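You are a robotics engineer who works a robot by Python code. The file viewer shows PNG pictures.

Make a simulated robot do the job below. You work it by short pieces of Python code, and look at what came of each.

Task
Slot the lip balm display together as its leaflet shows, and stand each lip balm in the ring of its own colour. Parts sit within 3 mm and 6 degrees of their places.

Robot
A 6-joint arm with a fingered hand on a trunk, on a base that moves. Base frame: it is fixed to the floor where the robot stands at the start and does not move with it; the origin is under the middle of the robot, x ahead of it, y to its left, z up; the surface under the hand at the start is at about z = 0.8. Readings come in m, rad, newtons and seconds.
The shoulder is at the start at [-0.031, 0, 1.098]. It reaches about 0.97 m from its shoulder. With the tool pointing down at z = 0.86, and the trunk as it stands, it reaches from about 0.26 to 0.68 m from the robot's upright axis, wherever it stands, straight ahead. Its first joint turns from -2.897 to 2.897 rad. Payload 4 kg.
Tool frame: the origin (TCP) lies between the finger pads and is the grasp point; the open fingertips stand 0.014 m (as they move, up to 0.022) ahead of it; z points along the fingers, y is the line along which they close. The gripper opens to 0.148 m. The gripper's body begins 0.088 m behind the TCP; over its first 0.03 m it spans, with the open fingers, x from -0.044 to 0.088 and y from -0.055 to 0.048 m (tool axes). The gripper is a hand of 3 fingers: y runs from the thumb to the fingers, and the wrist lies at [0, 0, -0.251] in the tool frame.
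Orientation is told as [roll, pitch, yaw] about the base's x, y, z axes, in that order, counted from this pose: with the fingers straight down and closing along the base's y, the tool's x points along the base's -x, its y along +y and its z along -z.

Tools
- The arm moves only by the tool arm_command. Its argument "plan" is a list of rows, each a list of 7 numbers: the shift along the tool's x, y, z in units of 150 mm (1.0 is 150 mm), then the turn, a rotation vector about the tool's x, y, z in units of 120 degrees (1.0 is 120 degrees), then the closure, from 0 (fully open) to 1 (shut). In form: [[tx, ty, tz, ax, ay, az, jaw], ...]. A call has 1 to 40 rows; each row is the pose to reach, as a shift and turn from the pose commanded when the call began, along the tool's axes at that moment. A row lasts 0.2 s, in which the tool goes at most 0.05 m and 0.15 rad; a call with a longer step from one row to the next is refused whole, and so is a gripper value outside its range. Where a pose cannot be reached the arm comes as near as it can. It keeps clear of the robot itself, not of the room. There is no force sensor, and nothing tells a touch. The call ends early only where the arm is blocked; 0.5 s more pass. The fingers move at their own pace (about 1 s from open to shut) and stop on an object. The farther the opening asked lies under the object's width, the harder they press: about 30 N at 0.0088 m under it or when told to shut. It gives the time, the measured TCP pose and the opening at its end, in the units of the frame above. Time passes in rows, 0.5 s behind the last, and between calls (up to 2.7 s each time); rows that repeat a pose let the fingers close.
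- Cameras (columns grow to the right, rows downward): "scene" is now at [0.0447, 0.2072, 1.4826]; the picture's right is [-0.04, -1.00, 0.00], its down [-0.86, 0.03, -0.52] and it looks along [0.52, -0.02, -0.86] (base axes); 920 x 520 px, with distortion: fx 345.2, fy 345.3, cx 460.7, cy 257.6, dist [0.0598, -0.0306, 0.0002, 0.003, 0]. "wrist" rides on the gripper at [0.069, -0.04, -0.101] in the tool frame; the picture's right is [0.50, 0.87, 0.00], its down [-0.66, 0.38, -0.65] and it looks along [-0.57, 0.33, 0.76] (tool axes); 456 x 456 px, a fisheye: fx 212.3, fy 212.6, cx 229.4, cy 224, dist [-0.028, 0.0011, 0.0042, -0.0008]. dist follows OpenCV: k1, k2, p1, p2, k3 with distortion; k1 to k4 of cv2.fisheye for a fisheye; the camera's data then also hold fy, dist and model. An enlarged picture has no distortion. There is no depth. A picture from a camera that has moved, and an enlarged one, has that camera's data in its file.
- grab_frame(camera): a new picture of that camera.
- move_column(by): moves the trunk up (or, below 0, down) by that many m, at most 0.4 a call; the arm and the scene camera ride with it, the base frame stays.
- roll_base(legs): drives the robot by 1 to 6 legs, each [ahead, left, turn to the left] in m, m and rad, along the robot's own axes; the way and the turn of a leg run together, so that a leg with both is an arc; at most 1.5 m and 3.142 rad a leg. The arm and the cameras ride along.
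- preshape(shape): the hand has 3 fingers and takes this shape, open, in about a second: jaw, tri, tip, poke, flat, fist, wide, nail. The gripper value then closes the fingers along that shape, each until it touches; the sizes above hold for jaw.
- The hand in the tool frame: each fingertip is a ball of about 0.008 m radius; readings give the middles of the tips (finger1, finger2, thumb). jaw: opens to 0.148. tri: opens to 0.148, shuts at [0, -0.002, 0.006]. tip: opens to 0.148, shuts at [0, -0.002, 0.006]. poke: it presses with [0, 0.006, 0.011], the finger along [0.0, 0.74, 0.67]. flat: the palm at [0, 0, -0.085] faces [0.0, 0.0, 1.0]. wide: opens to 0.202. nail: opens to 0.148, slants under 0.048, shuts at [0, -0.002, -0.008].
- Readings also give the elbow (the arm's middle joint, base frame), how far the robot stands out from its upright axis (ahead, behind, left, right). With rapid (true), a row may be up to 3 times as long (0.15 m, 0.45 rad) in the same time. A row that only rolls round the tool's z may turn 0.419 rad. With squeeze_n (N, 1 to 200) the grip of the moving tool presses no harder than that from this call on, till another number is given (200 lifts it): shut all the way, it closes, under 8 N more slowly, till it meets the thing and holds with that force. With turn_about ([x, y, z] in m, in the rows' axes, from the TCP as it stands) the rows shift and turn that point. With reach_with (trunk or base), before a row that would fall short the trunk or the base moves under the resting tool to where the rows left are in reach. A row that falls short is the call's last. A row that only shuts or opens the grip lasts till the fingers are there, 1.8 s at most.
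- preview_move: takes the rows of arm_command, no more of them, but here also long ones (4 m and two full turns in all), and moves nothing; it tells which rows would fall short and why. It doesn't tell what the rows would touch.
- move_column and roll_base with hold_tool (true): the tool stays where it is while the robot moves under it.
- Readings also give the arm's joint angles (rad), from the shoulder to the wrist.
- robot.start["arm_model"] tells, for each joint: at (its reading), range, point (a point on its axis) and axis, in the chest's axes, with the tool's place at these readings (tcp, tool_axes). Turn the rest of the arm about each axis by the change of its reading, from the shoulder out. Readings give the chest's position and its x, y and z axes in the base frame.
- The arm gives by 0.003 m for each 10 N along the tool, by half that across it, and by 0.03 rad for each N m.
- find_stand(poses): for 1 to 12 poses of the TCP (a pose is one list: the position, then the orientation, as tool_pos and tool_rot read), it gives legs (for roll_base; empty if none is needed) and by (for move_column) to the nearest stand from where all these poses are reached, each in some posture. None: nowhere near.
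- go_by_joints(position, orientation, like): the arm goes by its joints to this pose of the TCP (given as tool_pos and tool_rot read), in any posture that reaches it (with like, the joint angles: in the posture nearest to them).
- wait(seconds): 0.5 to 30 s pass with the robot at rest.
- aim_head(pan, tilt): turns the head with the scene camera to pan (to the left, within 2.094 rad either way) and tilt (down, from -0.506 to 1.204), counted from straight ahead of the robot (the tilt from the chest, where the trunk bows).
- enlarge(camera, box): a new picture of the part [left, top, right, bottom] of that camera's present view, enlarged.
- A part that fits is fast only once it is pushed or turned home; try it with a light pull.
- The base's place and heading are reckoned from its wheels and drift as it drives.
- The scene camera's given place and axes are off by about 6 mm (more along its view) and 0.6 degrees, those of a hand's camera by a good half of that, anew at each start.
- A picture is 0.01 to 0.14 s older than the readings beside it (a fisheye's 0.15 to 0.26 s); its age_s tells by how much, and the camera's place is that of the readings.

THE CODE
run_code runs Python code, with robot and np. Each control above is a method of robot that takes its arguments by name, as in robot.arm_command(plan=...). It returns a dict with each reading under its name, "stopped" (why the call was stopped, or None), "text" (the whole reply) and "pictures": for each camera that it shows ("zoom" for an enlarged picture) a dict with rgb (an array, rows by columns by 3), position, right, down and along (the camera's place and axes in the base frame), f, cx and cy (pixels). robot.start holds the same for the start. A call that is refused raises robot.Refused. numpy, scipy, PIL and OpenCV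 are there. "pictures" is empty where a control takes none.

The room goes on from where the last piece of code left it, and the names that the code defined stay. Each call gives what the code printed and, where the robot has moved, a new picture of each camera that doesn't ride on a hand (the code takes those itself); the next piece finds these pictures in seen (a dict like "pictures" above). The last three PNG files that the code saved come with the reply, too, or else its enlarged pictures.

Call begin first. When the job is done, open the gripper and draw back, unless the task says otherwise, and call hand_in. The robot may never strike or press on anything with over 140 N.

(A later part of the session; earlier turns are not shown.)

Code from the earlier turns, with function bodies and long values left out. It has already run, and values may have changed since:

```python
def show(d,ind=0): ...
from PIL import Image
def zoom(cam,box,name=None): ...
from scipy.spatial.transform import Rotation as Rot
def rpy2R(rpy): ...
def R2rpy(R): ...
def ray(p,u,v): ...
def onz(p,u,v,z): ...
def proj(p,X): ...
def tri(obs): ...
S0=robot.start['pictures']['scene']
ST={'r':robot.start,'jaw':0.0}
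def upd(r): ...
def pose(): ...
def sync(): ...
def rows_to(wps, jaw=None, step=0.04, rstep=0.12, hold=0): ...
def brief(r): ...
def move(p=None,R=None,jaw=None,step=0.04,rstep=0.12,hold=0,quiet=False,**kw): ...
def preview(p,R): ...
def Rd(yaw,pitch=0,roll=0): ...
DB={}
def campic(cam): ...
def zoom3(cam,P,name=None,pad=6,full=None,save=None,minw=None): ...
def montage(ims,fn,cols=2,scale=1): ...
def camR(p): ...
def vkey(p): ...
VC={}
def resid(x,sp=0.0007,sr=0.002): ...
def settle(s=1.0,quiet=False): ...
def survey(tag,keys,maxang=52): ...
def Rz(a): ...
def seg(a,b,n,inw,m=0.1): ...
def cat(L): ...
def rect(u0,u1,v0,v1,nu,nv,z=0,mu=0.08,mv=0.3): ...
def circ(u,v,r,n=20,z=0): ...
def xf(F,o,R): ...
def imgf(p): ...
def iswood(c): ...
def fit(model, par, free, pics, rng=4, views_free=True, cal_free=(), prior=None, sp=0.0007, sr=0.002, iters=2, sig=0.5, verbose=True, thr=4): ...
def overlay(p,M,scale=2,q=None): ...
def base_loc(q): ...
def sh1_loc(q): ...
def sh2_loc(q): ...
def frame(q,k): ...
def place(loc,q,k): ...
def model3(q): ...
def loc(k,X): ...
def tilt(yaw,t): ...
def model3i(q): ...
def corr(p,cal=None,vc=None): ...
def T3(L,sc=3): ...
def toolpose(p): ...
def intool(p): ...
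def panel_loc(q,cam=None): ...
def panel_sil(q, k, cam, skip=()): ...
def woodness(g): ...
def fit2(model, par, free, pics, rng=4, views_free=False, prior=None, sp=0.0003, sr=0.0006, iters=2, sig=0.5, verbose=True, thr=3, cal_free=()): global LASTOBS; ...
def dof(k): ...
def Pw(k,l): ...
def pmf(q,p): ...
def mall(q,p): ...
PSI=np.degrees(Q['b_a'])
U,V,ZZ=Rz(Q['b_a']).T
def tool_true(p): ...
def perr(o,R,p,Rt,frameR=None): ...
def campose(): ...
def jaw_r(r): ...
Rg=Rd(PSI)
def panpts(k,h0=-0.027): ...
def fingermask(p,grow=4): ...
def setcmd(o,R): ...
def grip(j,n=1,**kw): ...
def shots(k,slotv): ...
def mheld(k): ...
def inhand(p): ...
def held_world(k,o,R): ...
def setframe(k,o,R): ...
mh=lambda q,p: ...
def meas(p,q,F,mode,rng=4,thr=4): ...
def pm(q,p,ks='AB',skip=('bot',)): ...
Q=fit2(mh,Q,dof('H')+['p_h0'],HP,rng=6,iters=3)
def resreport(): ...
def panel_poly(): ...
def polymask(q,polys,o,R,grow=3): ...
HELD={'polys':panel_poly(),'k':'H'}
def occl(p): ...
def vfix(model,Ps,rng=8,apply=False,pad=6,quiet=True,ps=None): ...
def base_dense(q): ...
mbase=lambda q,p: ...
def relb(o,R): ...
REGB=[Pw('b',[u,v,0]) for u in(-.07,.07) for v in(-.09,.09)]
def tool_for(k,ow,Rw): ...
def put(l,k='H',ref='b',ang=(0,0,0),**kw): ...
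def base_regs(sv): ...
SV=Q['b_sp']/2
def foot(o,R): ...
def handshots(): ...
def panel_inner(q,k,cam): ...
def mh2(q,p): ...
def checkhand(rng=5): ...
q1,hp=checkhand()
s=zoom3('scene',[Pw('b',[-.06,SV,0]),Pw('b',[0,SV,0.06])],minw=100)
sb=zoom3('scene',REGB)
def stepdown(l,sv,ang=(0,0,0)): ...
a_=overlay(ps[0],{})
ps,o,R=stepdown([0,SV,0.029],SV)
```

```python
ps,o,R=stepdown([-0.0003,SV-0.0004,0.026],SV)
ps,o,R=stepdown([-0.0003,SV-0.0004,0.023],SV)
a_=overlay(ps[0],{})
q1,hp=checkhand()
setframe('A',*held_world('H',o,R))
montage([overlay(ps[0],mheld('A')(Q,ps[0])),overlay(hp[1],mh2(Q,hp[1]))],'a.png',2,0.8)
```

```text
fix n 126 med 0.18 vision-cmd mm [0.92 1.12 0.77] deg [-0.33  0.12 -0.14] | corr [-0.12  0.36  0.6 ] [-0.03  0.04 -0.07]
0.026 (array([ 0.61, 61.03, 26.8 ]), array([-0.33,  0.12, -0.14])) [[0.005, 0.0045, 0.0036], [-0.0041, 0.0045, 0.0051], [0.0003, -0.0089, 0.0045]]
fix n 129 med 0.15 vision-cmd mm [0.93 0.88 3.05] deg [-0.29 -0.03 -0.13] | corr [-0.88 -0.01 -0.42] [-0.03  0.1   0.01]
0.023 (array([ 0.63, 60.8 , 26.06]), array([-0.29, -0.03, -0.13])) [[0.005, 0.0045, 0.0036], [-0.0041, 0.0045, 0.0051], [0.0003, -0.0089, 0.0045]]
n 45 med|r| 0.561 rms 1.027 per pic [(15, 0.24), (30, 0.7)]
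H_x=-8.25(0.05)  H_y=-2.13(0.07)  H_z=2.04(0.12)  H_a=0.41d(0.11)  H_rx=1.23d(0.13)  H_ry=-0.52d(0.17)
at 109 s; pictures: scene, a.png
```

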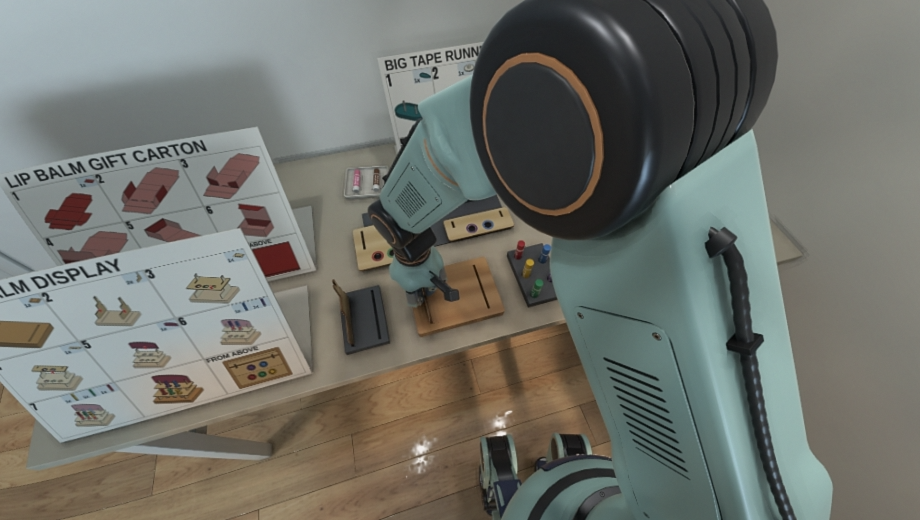

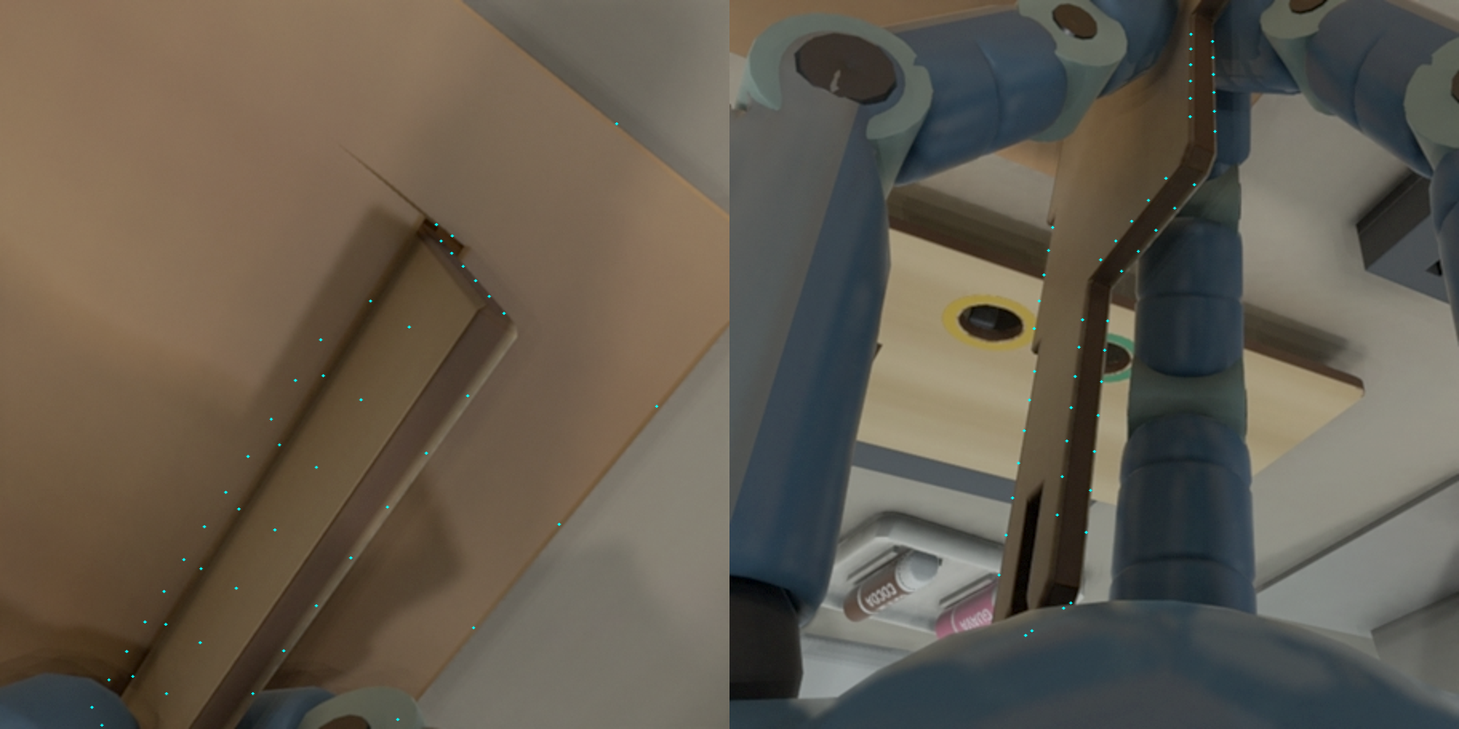

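```python
s=zoom3('scene',[Pw('b',[.06,-SV,0]),Pw('b',[0.02,-SV,0.0])],minw=100)
M={'d':np.array([Pw('b',[Q['b_sl']/2,-SV,-z]) for z in(0,.005,.01,.015,.02)])}
Image.fromarray(overlay(s,M,2)[200:800,600:1300]).save('b.png')
ps,o,R=stepdown([-0.0003,SV-0.0004,0.0195],SV)
q1,hp=checkhand()
setframe('A',*held_world('H',o,R))
montage([overlay(ps[0],mheld('A')(Q,ps[0])),overlay(hp[1],mh2(Q,hp[1]))],'a.png',2,0.8)
p=DB['w2_base']; M={'d':np.array([Pw('b',[Q['b_sl']/2*sg,-SV+.0024,-z]) for z in(0,.005,.01,.015,.02) for sg in(-1,1)])}
Image.fromarray(overlay(p,M,4)[300:900,300:1500]).save('c.png')
```

```text
fix n 129 med 0.2 vision-cmd mm [0.88 0.86 5.71] deg [-0.3  -0.13 -0.14] | corr [ 0.4   0.85 -0.28] [-0.09  0.01 -0.04]
0.0195 (array([ 0.57, 60.77, 25.2 ]), array([-0.3 , -0.13, -0.14])) [[0.0045, 0.0055, 0.0029], [-0.0041, 0.0045, 0.0051], [-0.0002, -0.0079, 0.0057]]
n 47 med|r| 0.425 rms 1.406 per pic [(16, 0.3), (31, 0.53)]
H_x=-8.16(0.05)  H_y=-1.99(0.08)  H_z=2.94(0.16)  H_a=0.36d(0.11)  H_rx=0.69d(0.13)  H_ry=-0.24d(0.18)
at 110 s; pictures: scene, b.png, a.png, c.png
```

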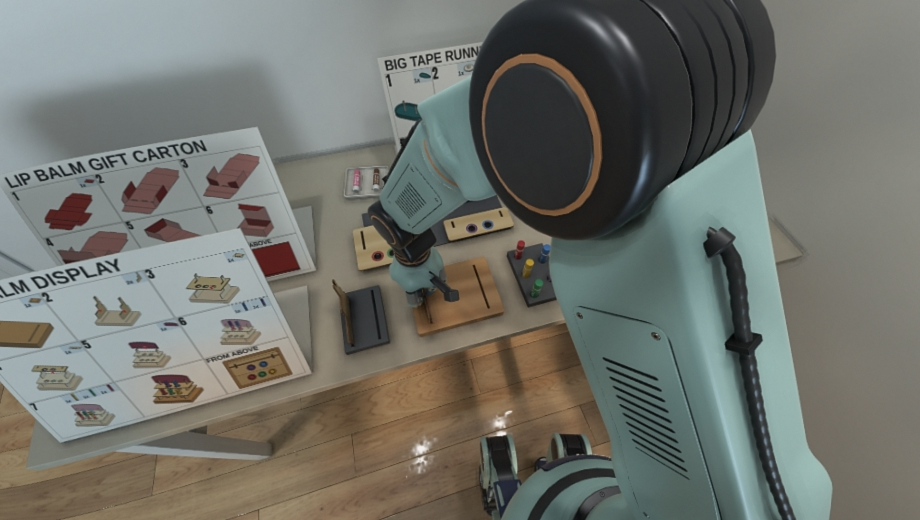

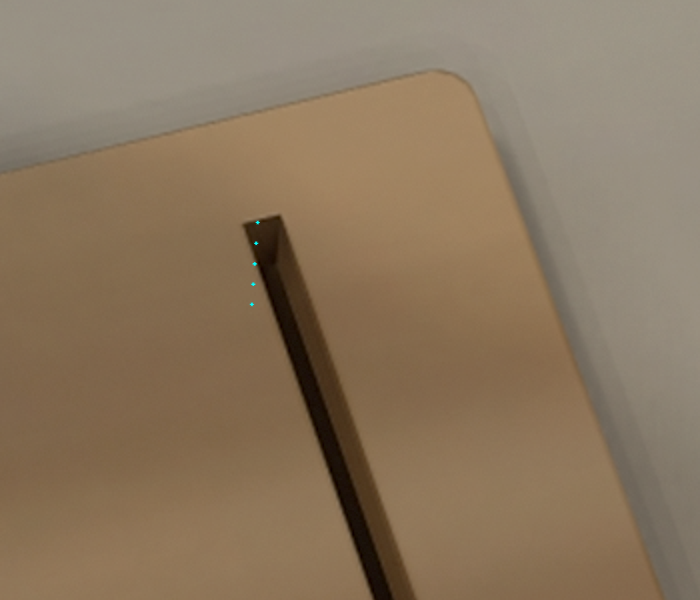

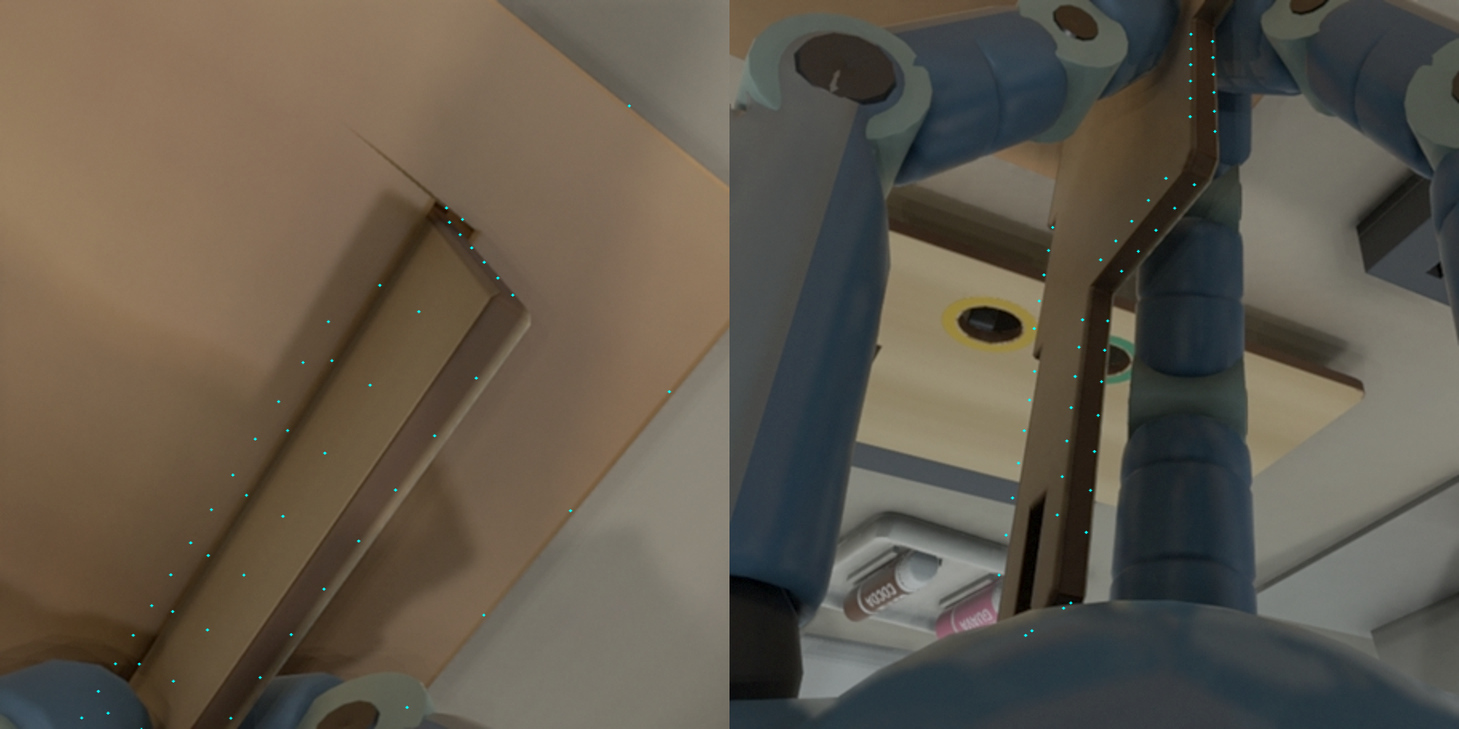

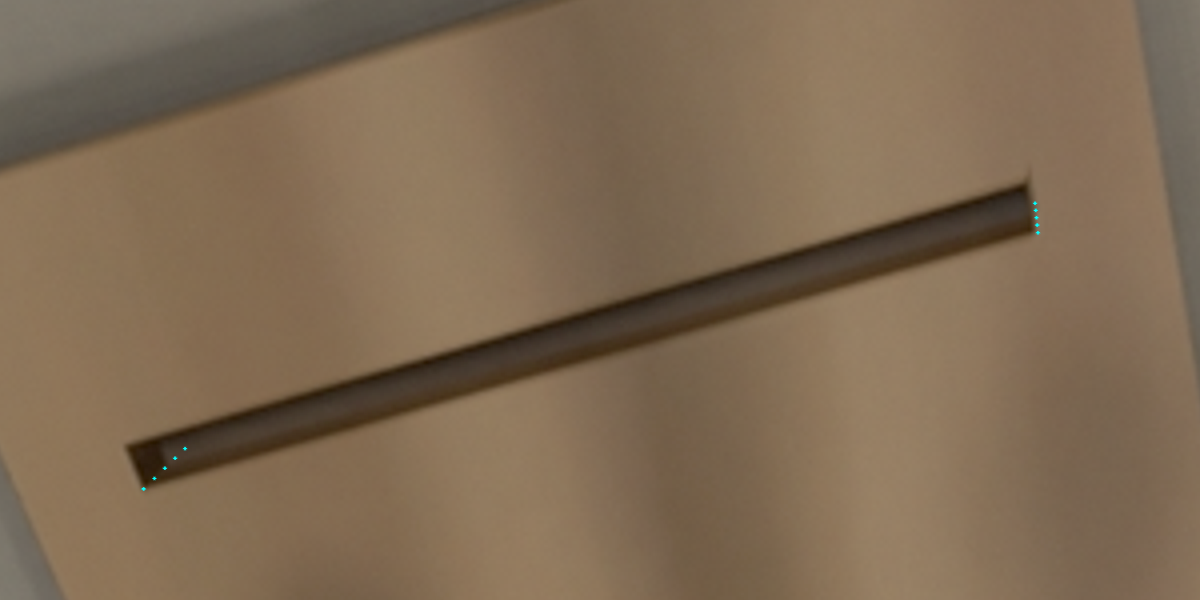

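```python
put([-0.0003,SV-0.0006,0.0255],step=0.003)
grip(0.8); HELD.clear()
move(ST['cp']+[0,0,0.10],step=0.02,quiet=True)
grip(0.0)
X=Pw('b',[0,SV,0.028]); Q.update(A_x=X[0],A_y=X[1],A_z=X[2],A_a=Q['b_a'],A_rx=0,A_ry=0)
move(Pw('b',[0.0,0.03,0.15]),Rd(60),quiet=True); settle(0.7,True)
ps,o,R=vfix(mbase,[REGB],apply=True)
pa=zoom3('wrist',panpts('A')); pa['mask']=fingermask(pa,1)
def mpan(ks): 
    def f(q,p):
        M=pm(q,p,ks,skip=('bot',))
        for k in ks: M.update(panel_inner(q,k,p['position']))
        return M
    return f
Q=fit2(mpan('A'),Q,dof('A'),[pa],rng=6,iters=3); print(relb(*frame(Q,'A')))
montage([overlay(ps[0],mbase(Q,0)),overlay(pa,mpan('A')(Q,pa))],'a.png',2,0.8)
```

```text
jaw 0.8 gap 0.0301 [[19.9, 12.3, 6.5], [-19.1, 11.3, 6.2], [0.3, -22.6, 5.9]] [0.3536, 0.2685, 0.8415]
jaw 0.0 gap 0.1461 [[69.4, 41.0, 6.5], [-71.5, 41.0, 5.9], [0.3, -81.3, 5.7]] [0.3543, 0.2674, 0.9409]
fix n 157 med 0.22 vision-cmd mm [ 0.31 -0.08  0.55] deg [-0.06  0.03  0.15] | corr [ 1.04 -1.79  0.66] [ 0.23 -0.02  0.07]
Traceback (most recent call last):
  File "code45", line 16, in <module>
    Q=fit2(mpan('A'),Q,dof('A'),[pa],rng=6,iters=3); print(relb(*frame(Q,'A')))
  File "code25", line 38, in fit2
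    s=least_squares(res,x0,x_scale=1e-3,max_nfev=30)
  File "code25", line 27, in res
    X=np.concatenate([M[nme][0][0][ok] for nme,ok,_,_,_ in o])
                      ~^^^^^
KeyError: 'A.irise2'
at 119 s; pictures: scene, 340_zoom.png, 342_zoom.png
```

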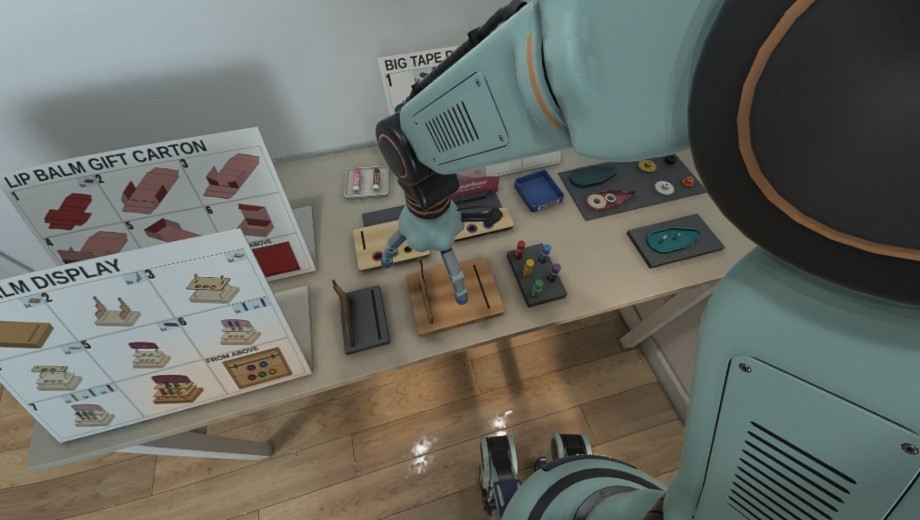

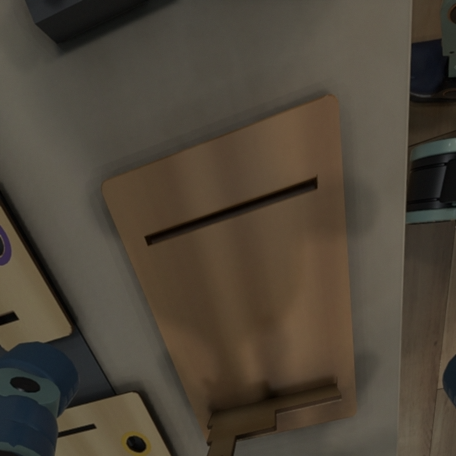

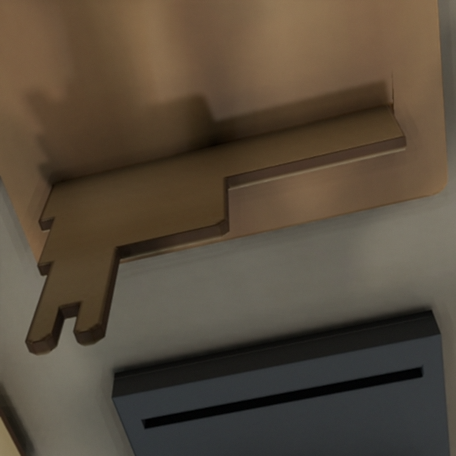

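```python
def panel_sil(q,k,cam,skip=()):
    o0,R_=frame(Q,k); c=R_.T@(cam-o0); o,R=frame(q,k); E,t=panel_loc(q); out={}; sn=np.sign(c[1])
    E0,_=panel_loc(Q)
    for (a,b,n,nn,nm),e0 in zip(E,E0):
        if nm in skip: continue
        N=np.array([nn[0],0,nn[1]]); vis=(c-np.array([e0[0][0],0,e0[0][1]]))@N>0
        v=-sn*t if vis else sn*t
        if nm in('front','back') and k in 'AB': a=(a[0],-0.026)
        out[k+'.'+nm]=xf(seg([a[0],v,a[1]],[b[0],v,b[1]],n,-N,0.12),o,R)
    return out
def panel_inner(q,k,cam):
    o0,R_=frame(Q,k); c=R_.T@(cam-o0); o,R=frame(q,k); E,t=panel_loc(q); out={}; sn=np.sign(c[1])
    E0,_=panel_loc(Q)
    for (a,b,n,nn,nm),e0 in zip(E,E0):
        N=np.array([nn[0],0,nn[1]]); d=c-np.array([e0[0][0],0,e0[0][1]]); vis=d@N>0.2*np.linalg.norm(d)
        if vis and abs(c[1])>0.1*np.linalg.norm(c) and nm in('top1','rise2','top2','postf'):
            out[k+'.i'+nm]=(xf(seg([a[0],sn*t,a[1]],[b[0],sn*t,b[1]],n,-N,0.15),o,R),lambda g:g[...,1],0.5)
    return out
FREE_SLOTS=[-1]
def base_dense(q):
    d=dict(out=(rect(q['b_u0'],q['b_u1'],-q['b_w']/2,q['b_w']/2,20,24,0,.08,.08),'out',0.6))
    if FREE_SLOTS: d['slots']=(cat([rect(-q['b_sl']/2,q['b_sl']/2,s*q['b_sp']/2-q['b_sw']/2,s*q['b_sp']/2+q['b_sw']/2,30,3,0,0.03) for s in FREE_SLOTS]),'slot',1)
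    return d
ps,o,R=vfix(mbase,None,ps=[ps[0],pa],apply=True)
pa['mask']=fingermask(pa,1)
s=zoom3('scene',panpts('A')+REGB); s['mask']=fingermask(s,1)
fit2(mbase,Q,[],[s],views_free=True,sp=0.001,sr=0.0005); print(VC[vkey(s)])
Q=fit2(mpan('A'),Q,dof('A'),[pa,s],rng=6,iters=3); print(relb(*frame(Q,'A'))); resreport()
montage([overlay(pa,mpan('A')(Q,pa)),overlay(s,mpan('A')(Q,s),2)[:912,300:1212]],'a.png',2,0.8)
```

```text
fix n 164 med 0.18 vision-cmd mm [ 0.12  0.33 -0.76] deg [-0.14  0.04  0.  ] | corr [ 1.09 -1.18  0.1 ] [ 0.08 -0.02  0.07]
n 147 med|r| 0.117 rms 0.229 per pic [(147, 0.12)]

[ 0.0001  0.0004 -0.0002  0.      0.0001  0.0001]
Traceback (most recent call last):
  File "code46", line 29, in <module>
    Q=fit2(mpan('A'),Q,dof('A'),[pa,s],rng=6,iters=3); print(relb(*frame(Q,'A'))); resreport()
  File "code25", line 40, in fit2
    rr=res(s.x,True); allr=np.concatenate(rr)
                           ~~~~~~~~~~~~~~^^^^
ValueError: need at least one array to concatenate
at 119 s; pictures: 345_zoom.png
```

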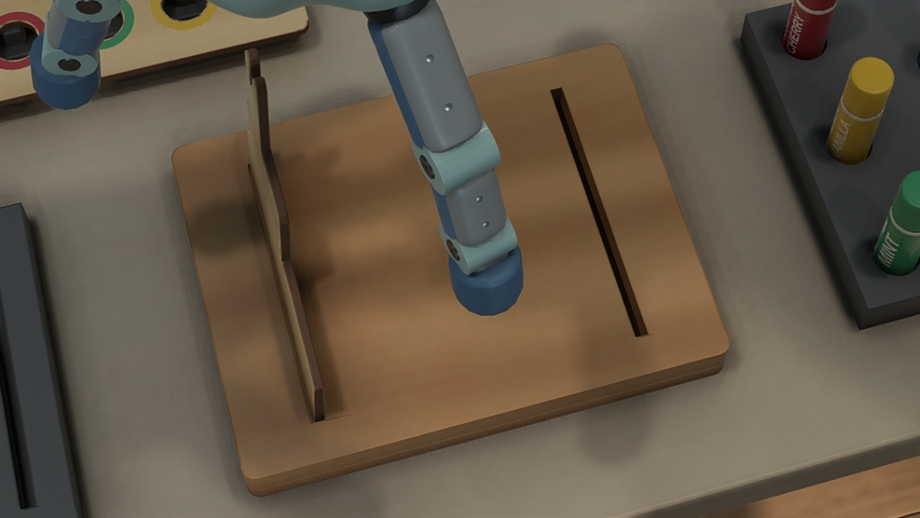

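```python
def pri(k,sp=0.002,sr=0.03): return {d:(Q[d],sp if i<3 else sr) for i,d in enumerate(dof(k))}
def mpan(ks,mode='color'): 
    def f(q,p):
        M={}
        for k in ks:
            M.update({n:(F,mode,1) for n,F in panel_sil(q,k,p['position'],('bot',)).items()})
            M.update(panel_inner(q,k,p['position']))
        return M
    return f
a0=[overlay(pa,mpan('A')(Q,pa)),overlay(s,mpan('A')(Q,s),2)[:912,200:1112]]
Q=fit2(mpan('A'),Q,dof('A'),[pa,s],rng=3,iters=3,prior=pri('A')); print(relb(*frame(Q,'A'))); resreport()
montage(a0+[overlay(pa,mpan('A')(Q,pa)),overlay(s,mpan('A')(Q,s),2)[:912,200:1112]],'a.png',2,0.8)
```

```text
n 52 med|r| 0.796 rms 1.112 per pic [(28, 0.73), (24, 0.92)]
A_x=346.01(0.05)  A_y=264.31(0.05)  A_z=846.40(0.21)  A_a=13.69d(0.08)  A_rx=-1.07d(0.11)  A_ry=0.54d(0.10)
(array([ 0.49, 59.35, 27.88]), array([-1.07,  0.54, -0.2 ]))
844 A.front:6:0.7 A.rise2:5:-0.3 A.top2:2:-0.3 A.postb:2:-0.4 A.back2:2:1.6 A.back:6:0.2 A.itop2:5:1.3
1949 A.front:5:-0.5 A.rise2:3:-1.5 A.top2:5:0.8 A.postf:4:0.5 A.back2:1:-1.7 A.back:6:0.5
at 119 s; pictures: a.png
```

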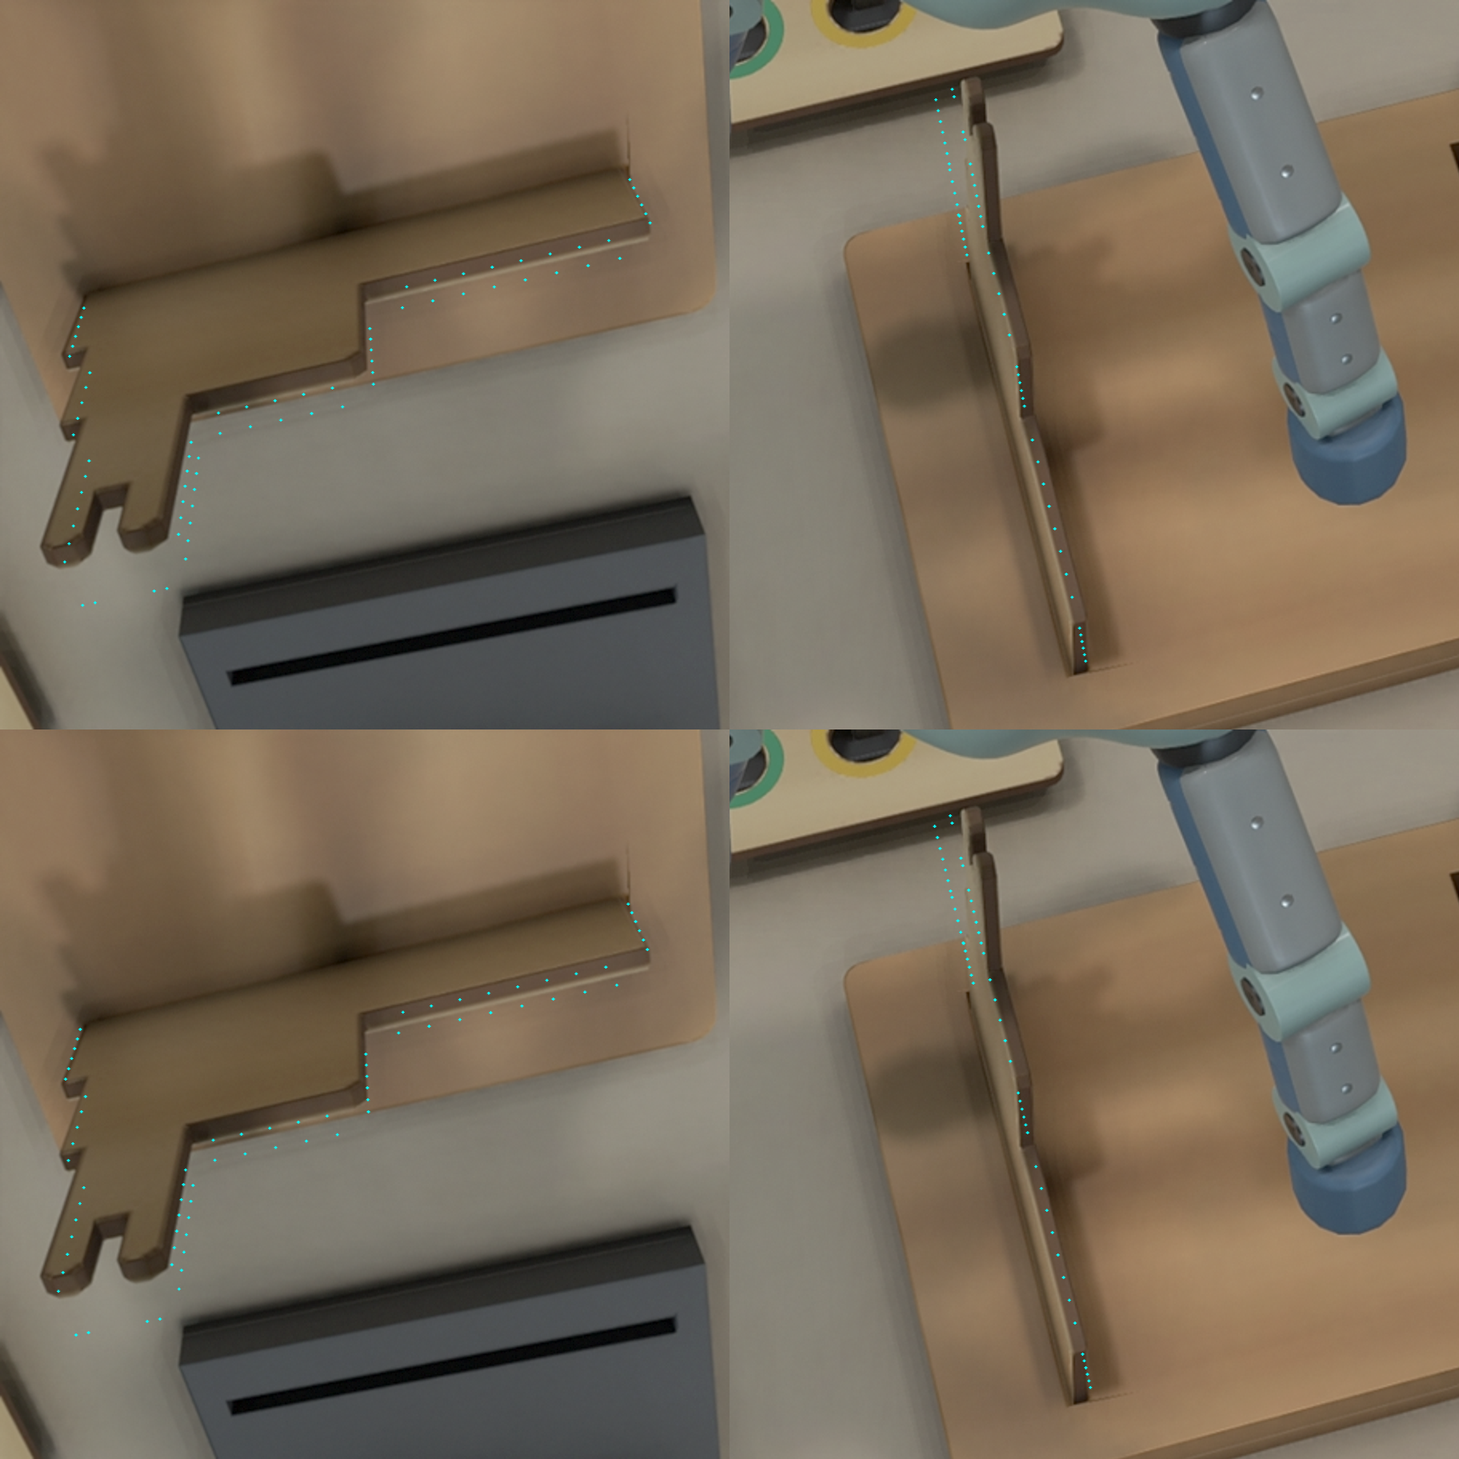

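```python
def setrel(k,l,ang=(0,0,0)):
    ob_,Rb=frame(Q,'b'); setframe(k,ob_+Rb@np.array(l,float),Rb@Rot.from_euler('xyz',np.radians(ang)).as_matrix())
setrel('A',[0.0006,SV-0.0021,0.028],(3.5,0,0))
Q=fit2(mpan('A'),Q,dof('A'),[pa,s],rng=5,iters=3,prior=pri('A')); print(relb(*frame(Q,'A'))); resreport()
for l in([0,0,-.04],[0,0,-.028],[.035,0,.07]): print(loc('b',Pw('A',l))*1000)
montage([overlay(pa,mpan('A')(Q,pa)),overlay(s,mpan('A')(Q,s),2)[:912,200:1112]],'a.png',2,0.8)
```

```text
n 123 med|r| 0.464 rms 0.767 per pic [(73, 0.49), (50, 0.41)]
A_x=346.22(0.04)  A_y=263.34(0.03)  A_z=844.83(0.10)  A_a=13.84d(0.05)  A_rx=3.39d(0.06)  A_ry=0.08d(0.06)
(array([ 0.46, 58.35, 26.31]), array([ 3.39,  0.08, -0.05]))
844 A.front:5:0.1 A.top1:8:-1.0 A.rise2:6:0.7 A.top2:5:-0.2 A.postf:7:0.1 A.postb:7:0.8 A.back2:5:0.5 A.back:6:0.0 A.tipf:2:1.4 A.tipb:2:1.1 A.itop1:8:0.4 A.itop2:5:0.4 A.ipostf:7:-1.2
1949 A.front:6:-0.8 A.top1:8:-0.3 A.rise2:6:-0.1 A.top2:5:1.0 A.postf:7:-0.0 A.postb:3:0.8 A.back2:5:0.4 A.back:6:0.2 A.tipf:2:0.7 A.tipb:2:-0.4
[  0.4095  60.7109 -13.6199]
[ 0.4247 60.002  -1.6409]
[35.5492 54.1799 96.1414]
at 119 s; pictures: a.png
```

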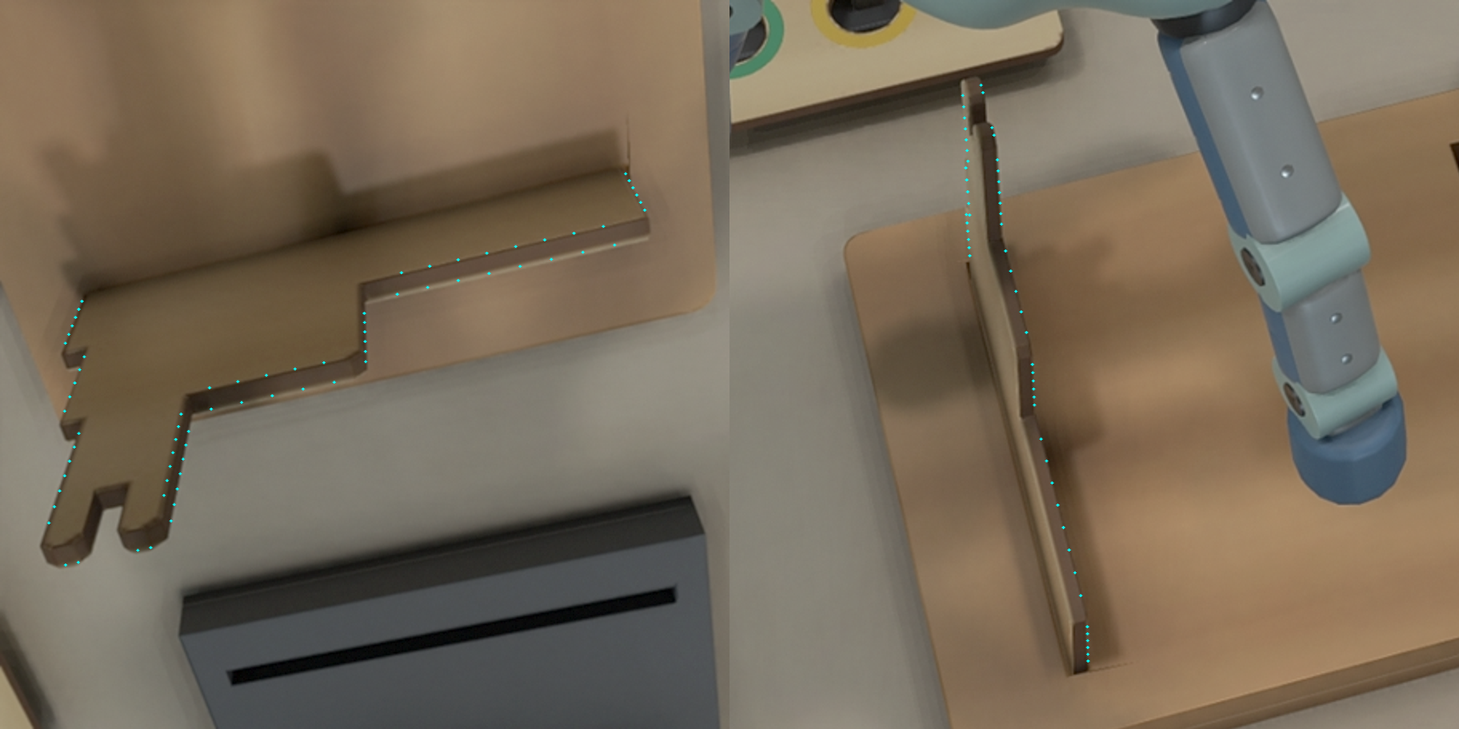

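```python
def onplane(p,u,v,axis,val):
    o,d=ray(p,u,v); ob_,Rb=frame(Q,'b'); ol=Rb.T@(o-ob_); dl=Rb.T@d
    return (ol+dl*(val-ol[axis])/dl[axis])*1000
print('display leaflet top corner',onplane(S0,240,230,1,0.305),'carton',onplane(S0,258,127,1,0.284))
Q['p_h0']=0.039; 
GB=np.array([0.008,0.0026,-0.0002])
move(Pw('b',[0,0.06,0.16]),Rd(PSI),quiet=True)
move(Pw('B',GB+[0,0,0.13]),Rg,jaw=0.76,quiet=True)
move(Pw('B',GB+[0,0,0.09]),Rg,step=0.02,quiet=True); settle(0.7,True)
mB=lambda q,p:{**pm(q,p,'B'),**mbase(q,p)}
def vfix(model,Ps,rng=8,apply=False,pad=6,quiet=True,ps=None,mg=4):
    if ps is None:
        full=campic('wrist'); ps=[zoom3('wrist',P,pad=pad,full=full) for P in Ps]
    for e in ps: e['mask']=occl(e)
    p=ps[0]
    o,R=toolpose(p); c=corr(p,vc=np.zeros(6))['position']; dR=ST['cR']@R.T
    v0=np.concatenate([ST['cp']-c-dR@(o-c),Rot.from_matrix(dR).as_rotvec()])
    best=None
    for w in(0.0,0.8):
        VC[vkey(p)]=v0*w
        try: fit2(model,Q,[],ps,rng=rng,views_free=True,iters=3,sp=0.002,sr=0.002,verbose=False)
        except Exception as ex: print('fit failed',ex); continue
        a=np.concatenate(LASTOBS[1]); sc=np.sum(np.abs(a)<0.6)
        if best is None or sc>best[0]: best=(sc,VC[vkey(p)].copy(),a)
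    VC[vkey(p)]=best[1]; a=best[2]
    o,R=tool_true(p); e=perr(o,R,ST['cp'],ST['cR'])
    print('fix n',len(a),'med',round(np.median(np.abs(a)),2),'vision-cmd mm',np.round(e[0],2),'deg',np.round(e[1],2),'| corr',np.round(VC[vkey(p)][:3]*1000,2),np.round(np.degrees(VC[vkey(p)][3:]),2))
    if apply: setcmd(o,R)
    return ps,o,R
ps,o,R=vfix(mB,[panpts('B')],apply=True)
montage([overlay(p,mB(Q,p)) for p in ps],'a.png',1,0.8)
```

```text
display leaflet top corner [ 73.8352 305.     244.1897] carton [311.7507 284.     238.6369]
fix n 46 med 0.18 vision-cmd mm [ 2.05 -0.98 -0.43] deg [-0.13 -0.06  0.3 ] | corr [-1.7   1.87 -2.07] [-0.07 -0.03  0.18]
at 123 s; pictures: scene, a.png
```

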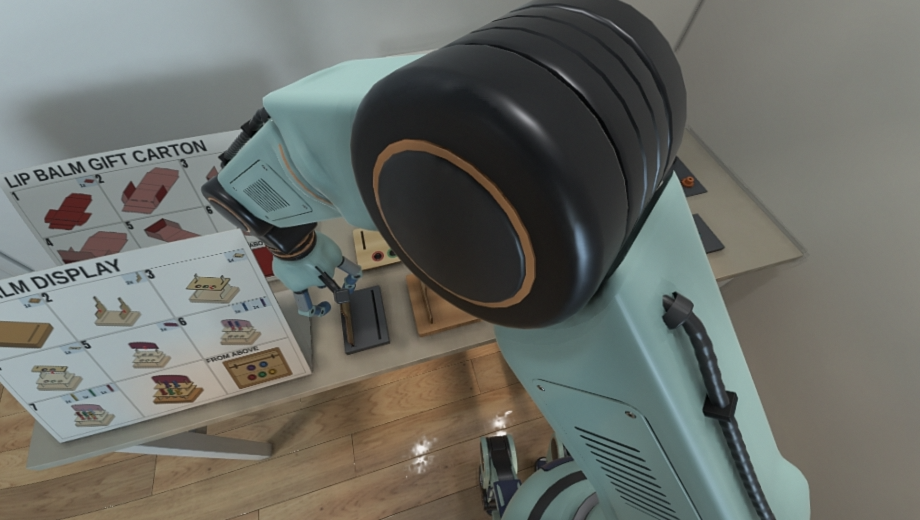

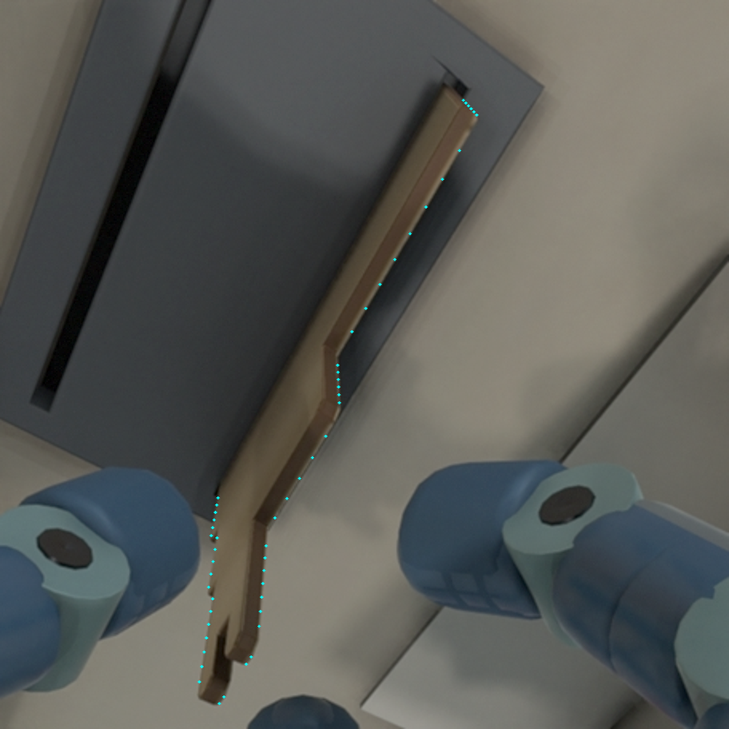

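```python
sc=campic('scene')
zc=ST['cp'][2]+0.251-Q['b_z']
for uv in((202,187),(215,207),(250,225),(240,130)):
    print(uv,[onplane(sc,*uv,2,zc+d) for d in(-.03,0,.03)])
move(Pw('B',GB+[0,0,0.045]),Rg,step=0.015,quiet=True); settle(0.7,True)
ps,o,R=vfix(mB,[panpts('B')],apply=True)
zoom('scene',[180,140,400,340],'a.png')
```

```text
(202, 187) [array([ 75.2833, 303.5667, 333.2943]), array([ 40.7315, 282.9591, 363.2943]), array([  6.1796, 262.3515, 393.2943])]
(215, 207) [array([ 37.0928, 286.0931, 333.2943]), array([  6.0045, 267.0703, 363.2943]), array([-25.0837, 248.0474, 393.2943])]
(250, 225) [array([ -2.29  , 245.782 , 333.2943]), array([-29.8065, 230.415 , 363.2943]), array([-57.323 , 215.0481, 393.2943])]
(240, 130) [array([174.3417, 261.8719, 333.2943]), array([130.806 , 245.0458, 363.2943]), array([ 87.2703, 228.2196, 393.2943])]
fix n 47 med 0.16 vision-cmd mm [-1.82  1.47  0.4 ] deg [ 0.03  0.37 -0.17] | corr [-0.72  0.14 -1.83] [-0.02 -0.01  0.28]
at 125 s; pictures: scene, a.png
```

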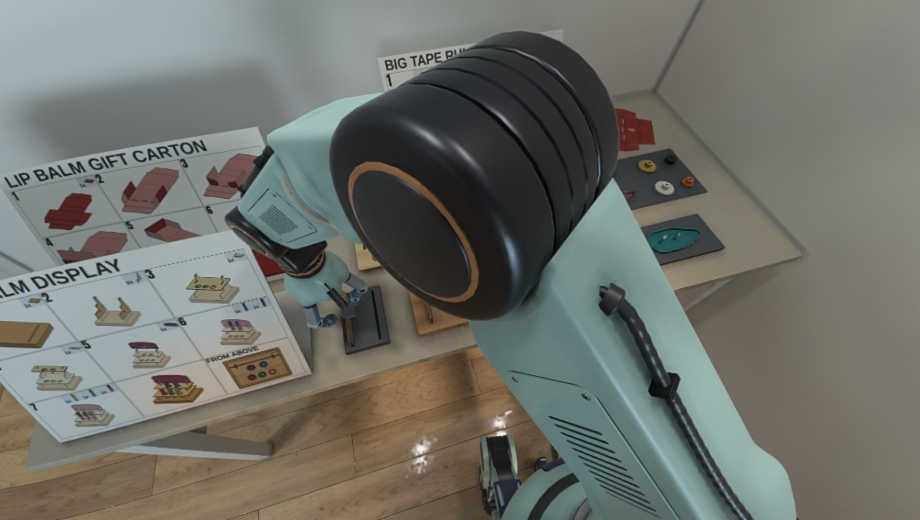

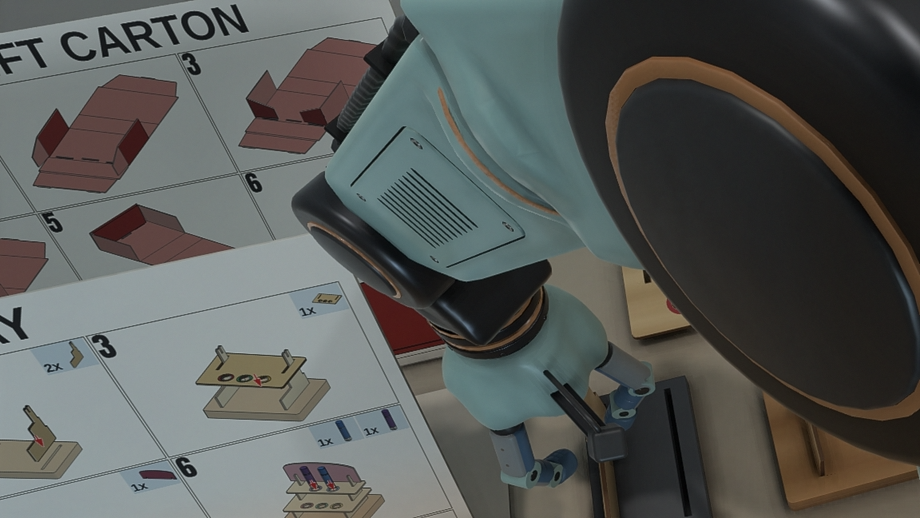

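```python
move(Pw('B',GB+[0,0,0.015]),Rg,step=0.01,quiet=True); settle(0.7,True)
ps,o,R=vfix(mB,[panpts('B')],apply=False)
move(Pw('B',GB)-0.7*(o-ST['cp']),Rg,step=0.005,quiet=True); settle(0.7,True)
ps,o,R=vfix(mB,[panpts('B')],apply=True)
print(loc('B',o)*1000)
montage([overlay(p,mB(Q,p)) for p in ps],'a.png',1,0.8)
```

```text
fix n 49 med 0.21 vision-cmd mm [-0.14  1.87  0.06] deg [-0.18 -0.06 -0.25] | corr [-0.79  2.4  -0.74] [ 0.05 -0.01  0.19]
fix n 47 med 0.21 vision-cmd mm [0.36 0.56 1.43] deg [-0.07 -0.16 -0.25] | corr [-0.54  0.73 -1.72] [ 0.01 -0.04  0.18]
[8.4493 1.8585 1.1903]
at 129 s; pictures: scene, a.png
```

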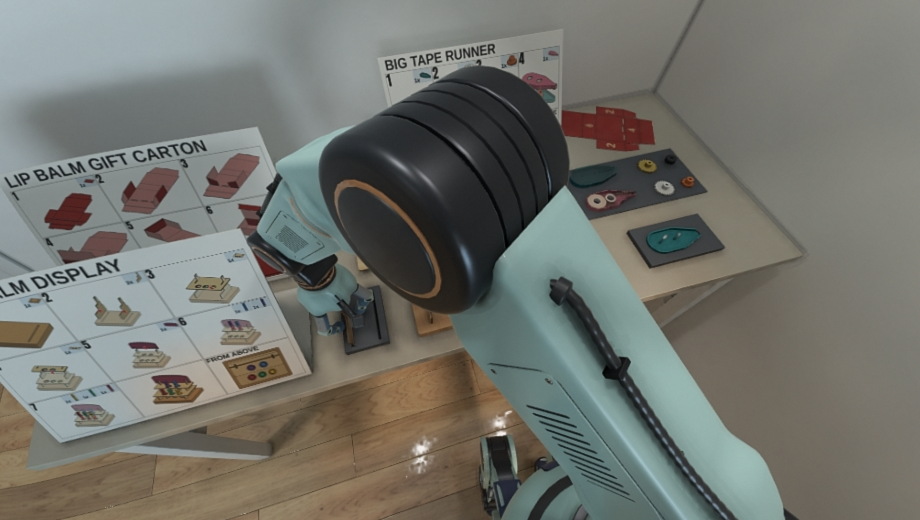

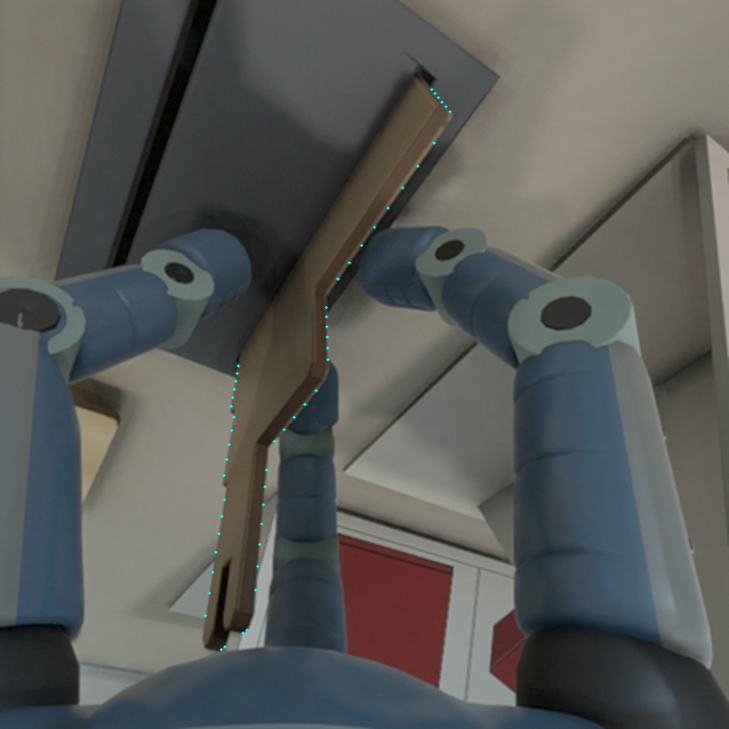

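```python
grip(0.9); grip(1.0,squeeze_n=25)
move(ST['cp']+[0,0,0.018],step=0.005,quiet=True)
move(ST['cp']+[0,0,0.032]-0.015*V,step=0.01,quiet=True); r=settle(0.7)
Q.update(H_x=-0.0087,H_y=-0.0024,H_z=0.0005,H_a=0.,H_rx=0.005,H_ry=0.)
HELD.update(polys=panel_poly(),k='H')
HP=handshots()
Q=fit2(mh,Q,dof('H'),HP,rng=8,iters=3,prior=pri('H'))
Q=fit2(mh,Q,dof('H')+['p_h0'],HP,rng=4,iters=3,prior=pri('H')); resreport()
montage([overlay(p,mh(Q,p)) for p in HP],'a.png',2,0.8)
```

```text
jaw 0.9 gap 0.0148 [[13.1, 8.0, 6.0], [-12.8, 8.2, 6.1], [0.2, -15.6, 5.2]] [0.3155, 0.4198, 0.8435]
jaw 1.0 gap 0.0042 [[6.7, 3.7, 4.1], [-4.0, 4.1, 5.6], [-0.4, -10.0, 4.7]] [0.3154, 0.4199, 0.8434]
settled [0.3181, 0.4042, 0.8912] [-0.11 -0.11 13.41] gap 0.0042 err mm [-0.72 -2.69 -1.44] deg [-0.06  0.04 -0.23]
n 65 med|r| 0.171 rms 0.547 per pic [(27, 0.14), (38, 0.19)]
H_x=-9.06(0.04)  H_y=-3.68(0.02)  H_z=0.11(0.07)  H_a=0.31d(0.05)  H_rx=1.80d(0.04)  H_ry=0.01d(0.10)
n 65 med|r| 0.17 rms 0.553 per pic [(27, 0.17), (38, 0.18)]
H_x=-9.07(0.04)  H_y=-3.64(0.03)  H_z=0.13(0.07)  H_a=0.32d(0.05)  H_rx=1.91d(0.07)  H_ry=-0.10d(0.11)  p_h0=39.64(0.35)
735 H.front:6:-0.0 H.top1:8:-0.0 H.rise2:2:0.1 H.bot:11:-0.0
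496 H.rise2:6:0.4 H.top2:5:-0.0 H.postf:7:-0.5 H.postb:7:-0.1 H.back2:5:-0.1 H.back:4:0.1 H.tipf:2:-0.2 H.tipb:2:0.2
at 135 s; pictures: scene, a.png
```

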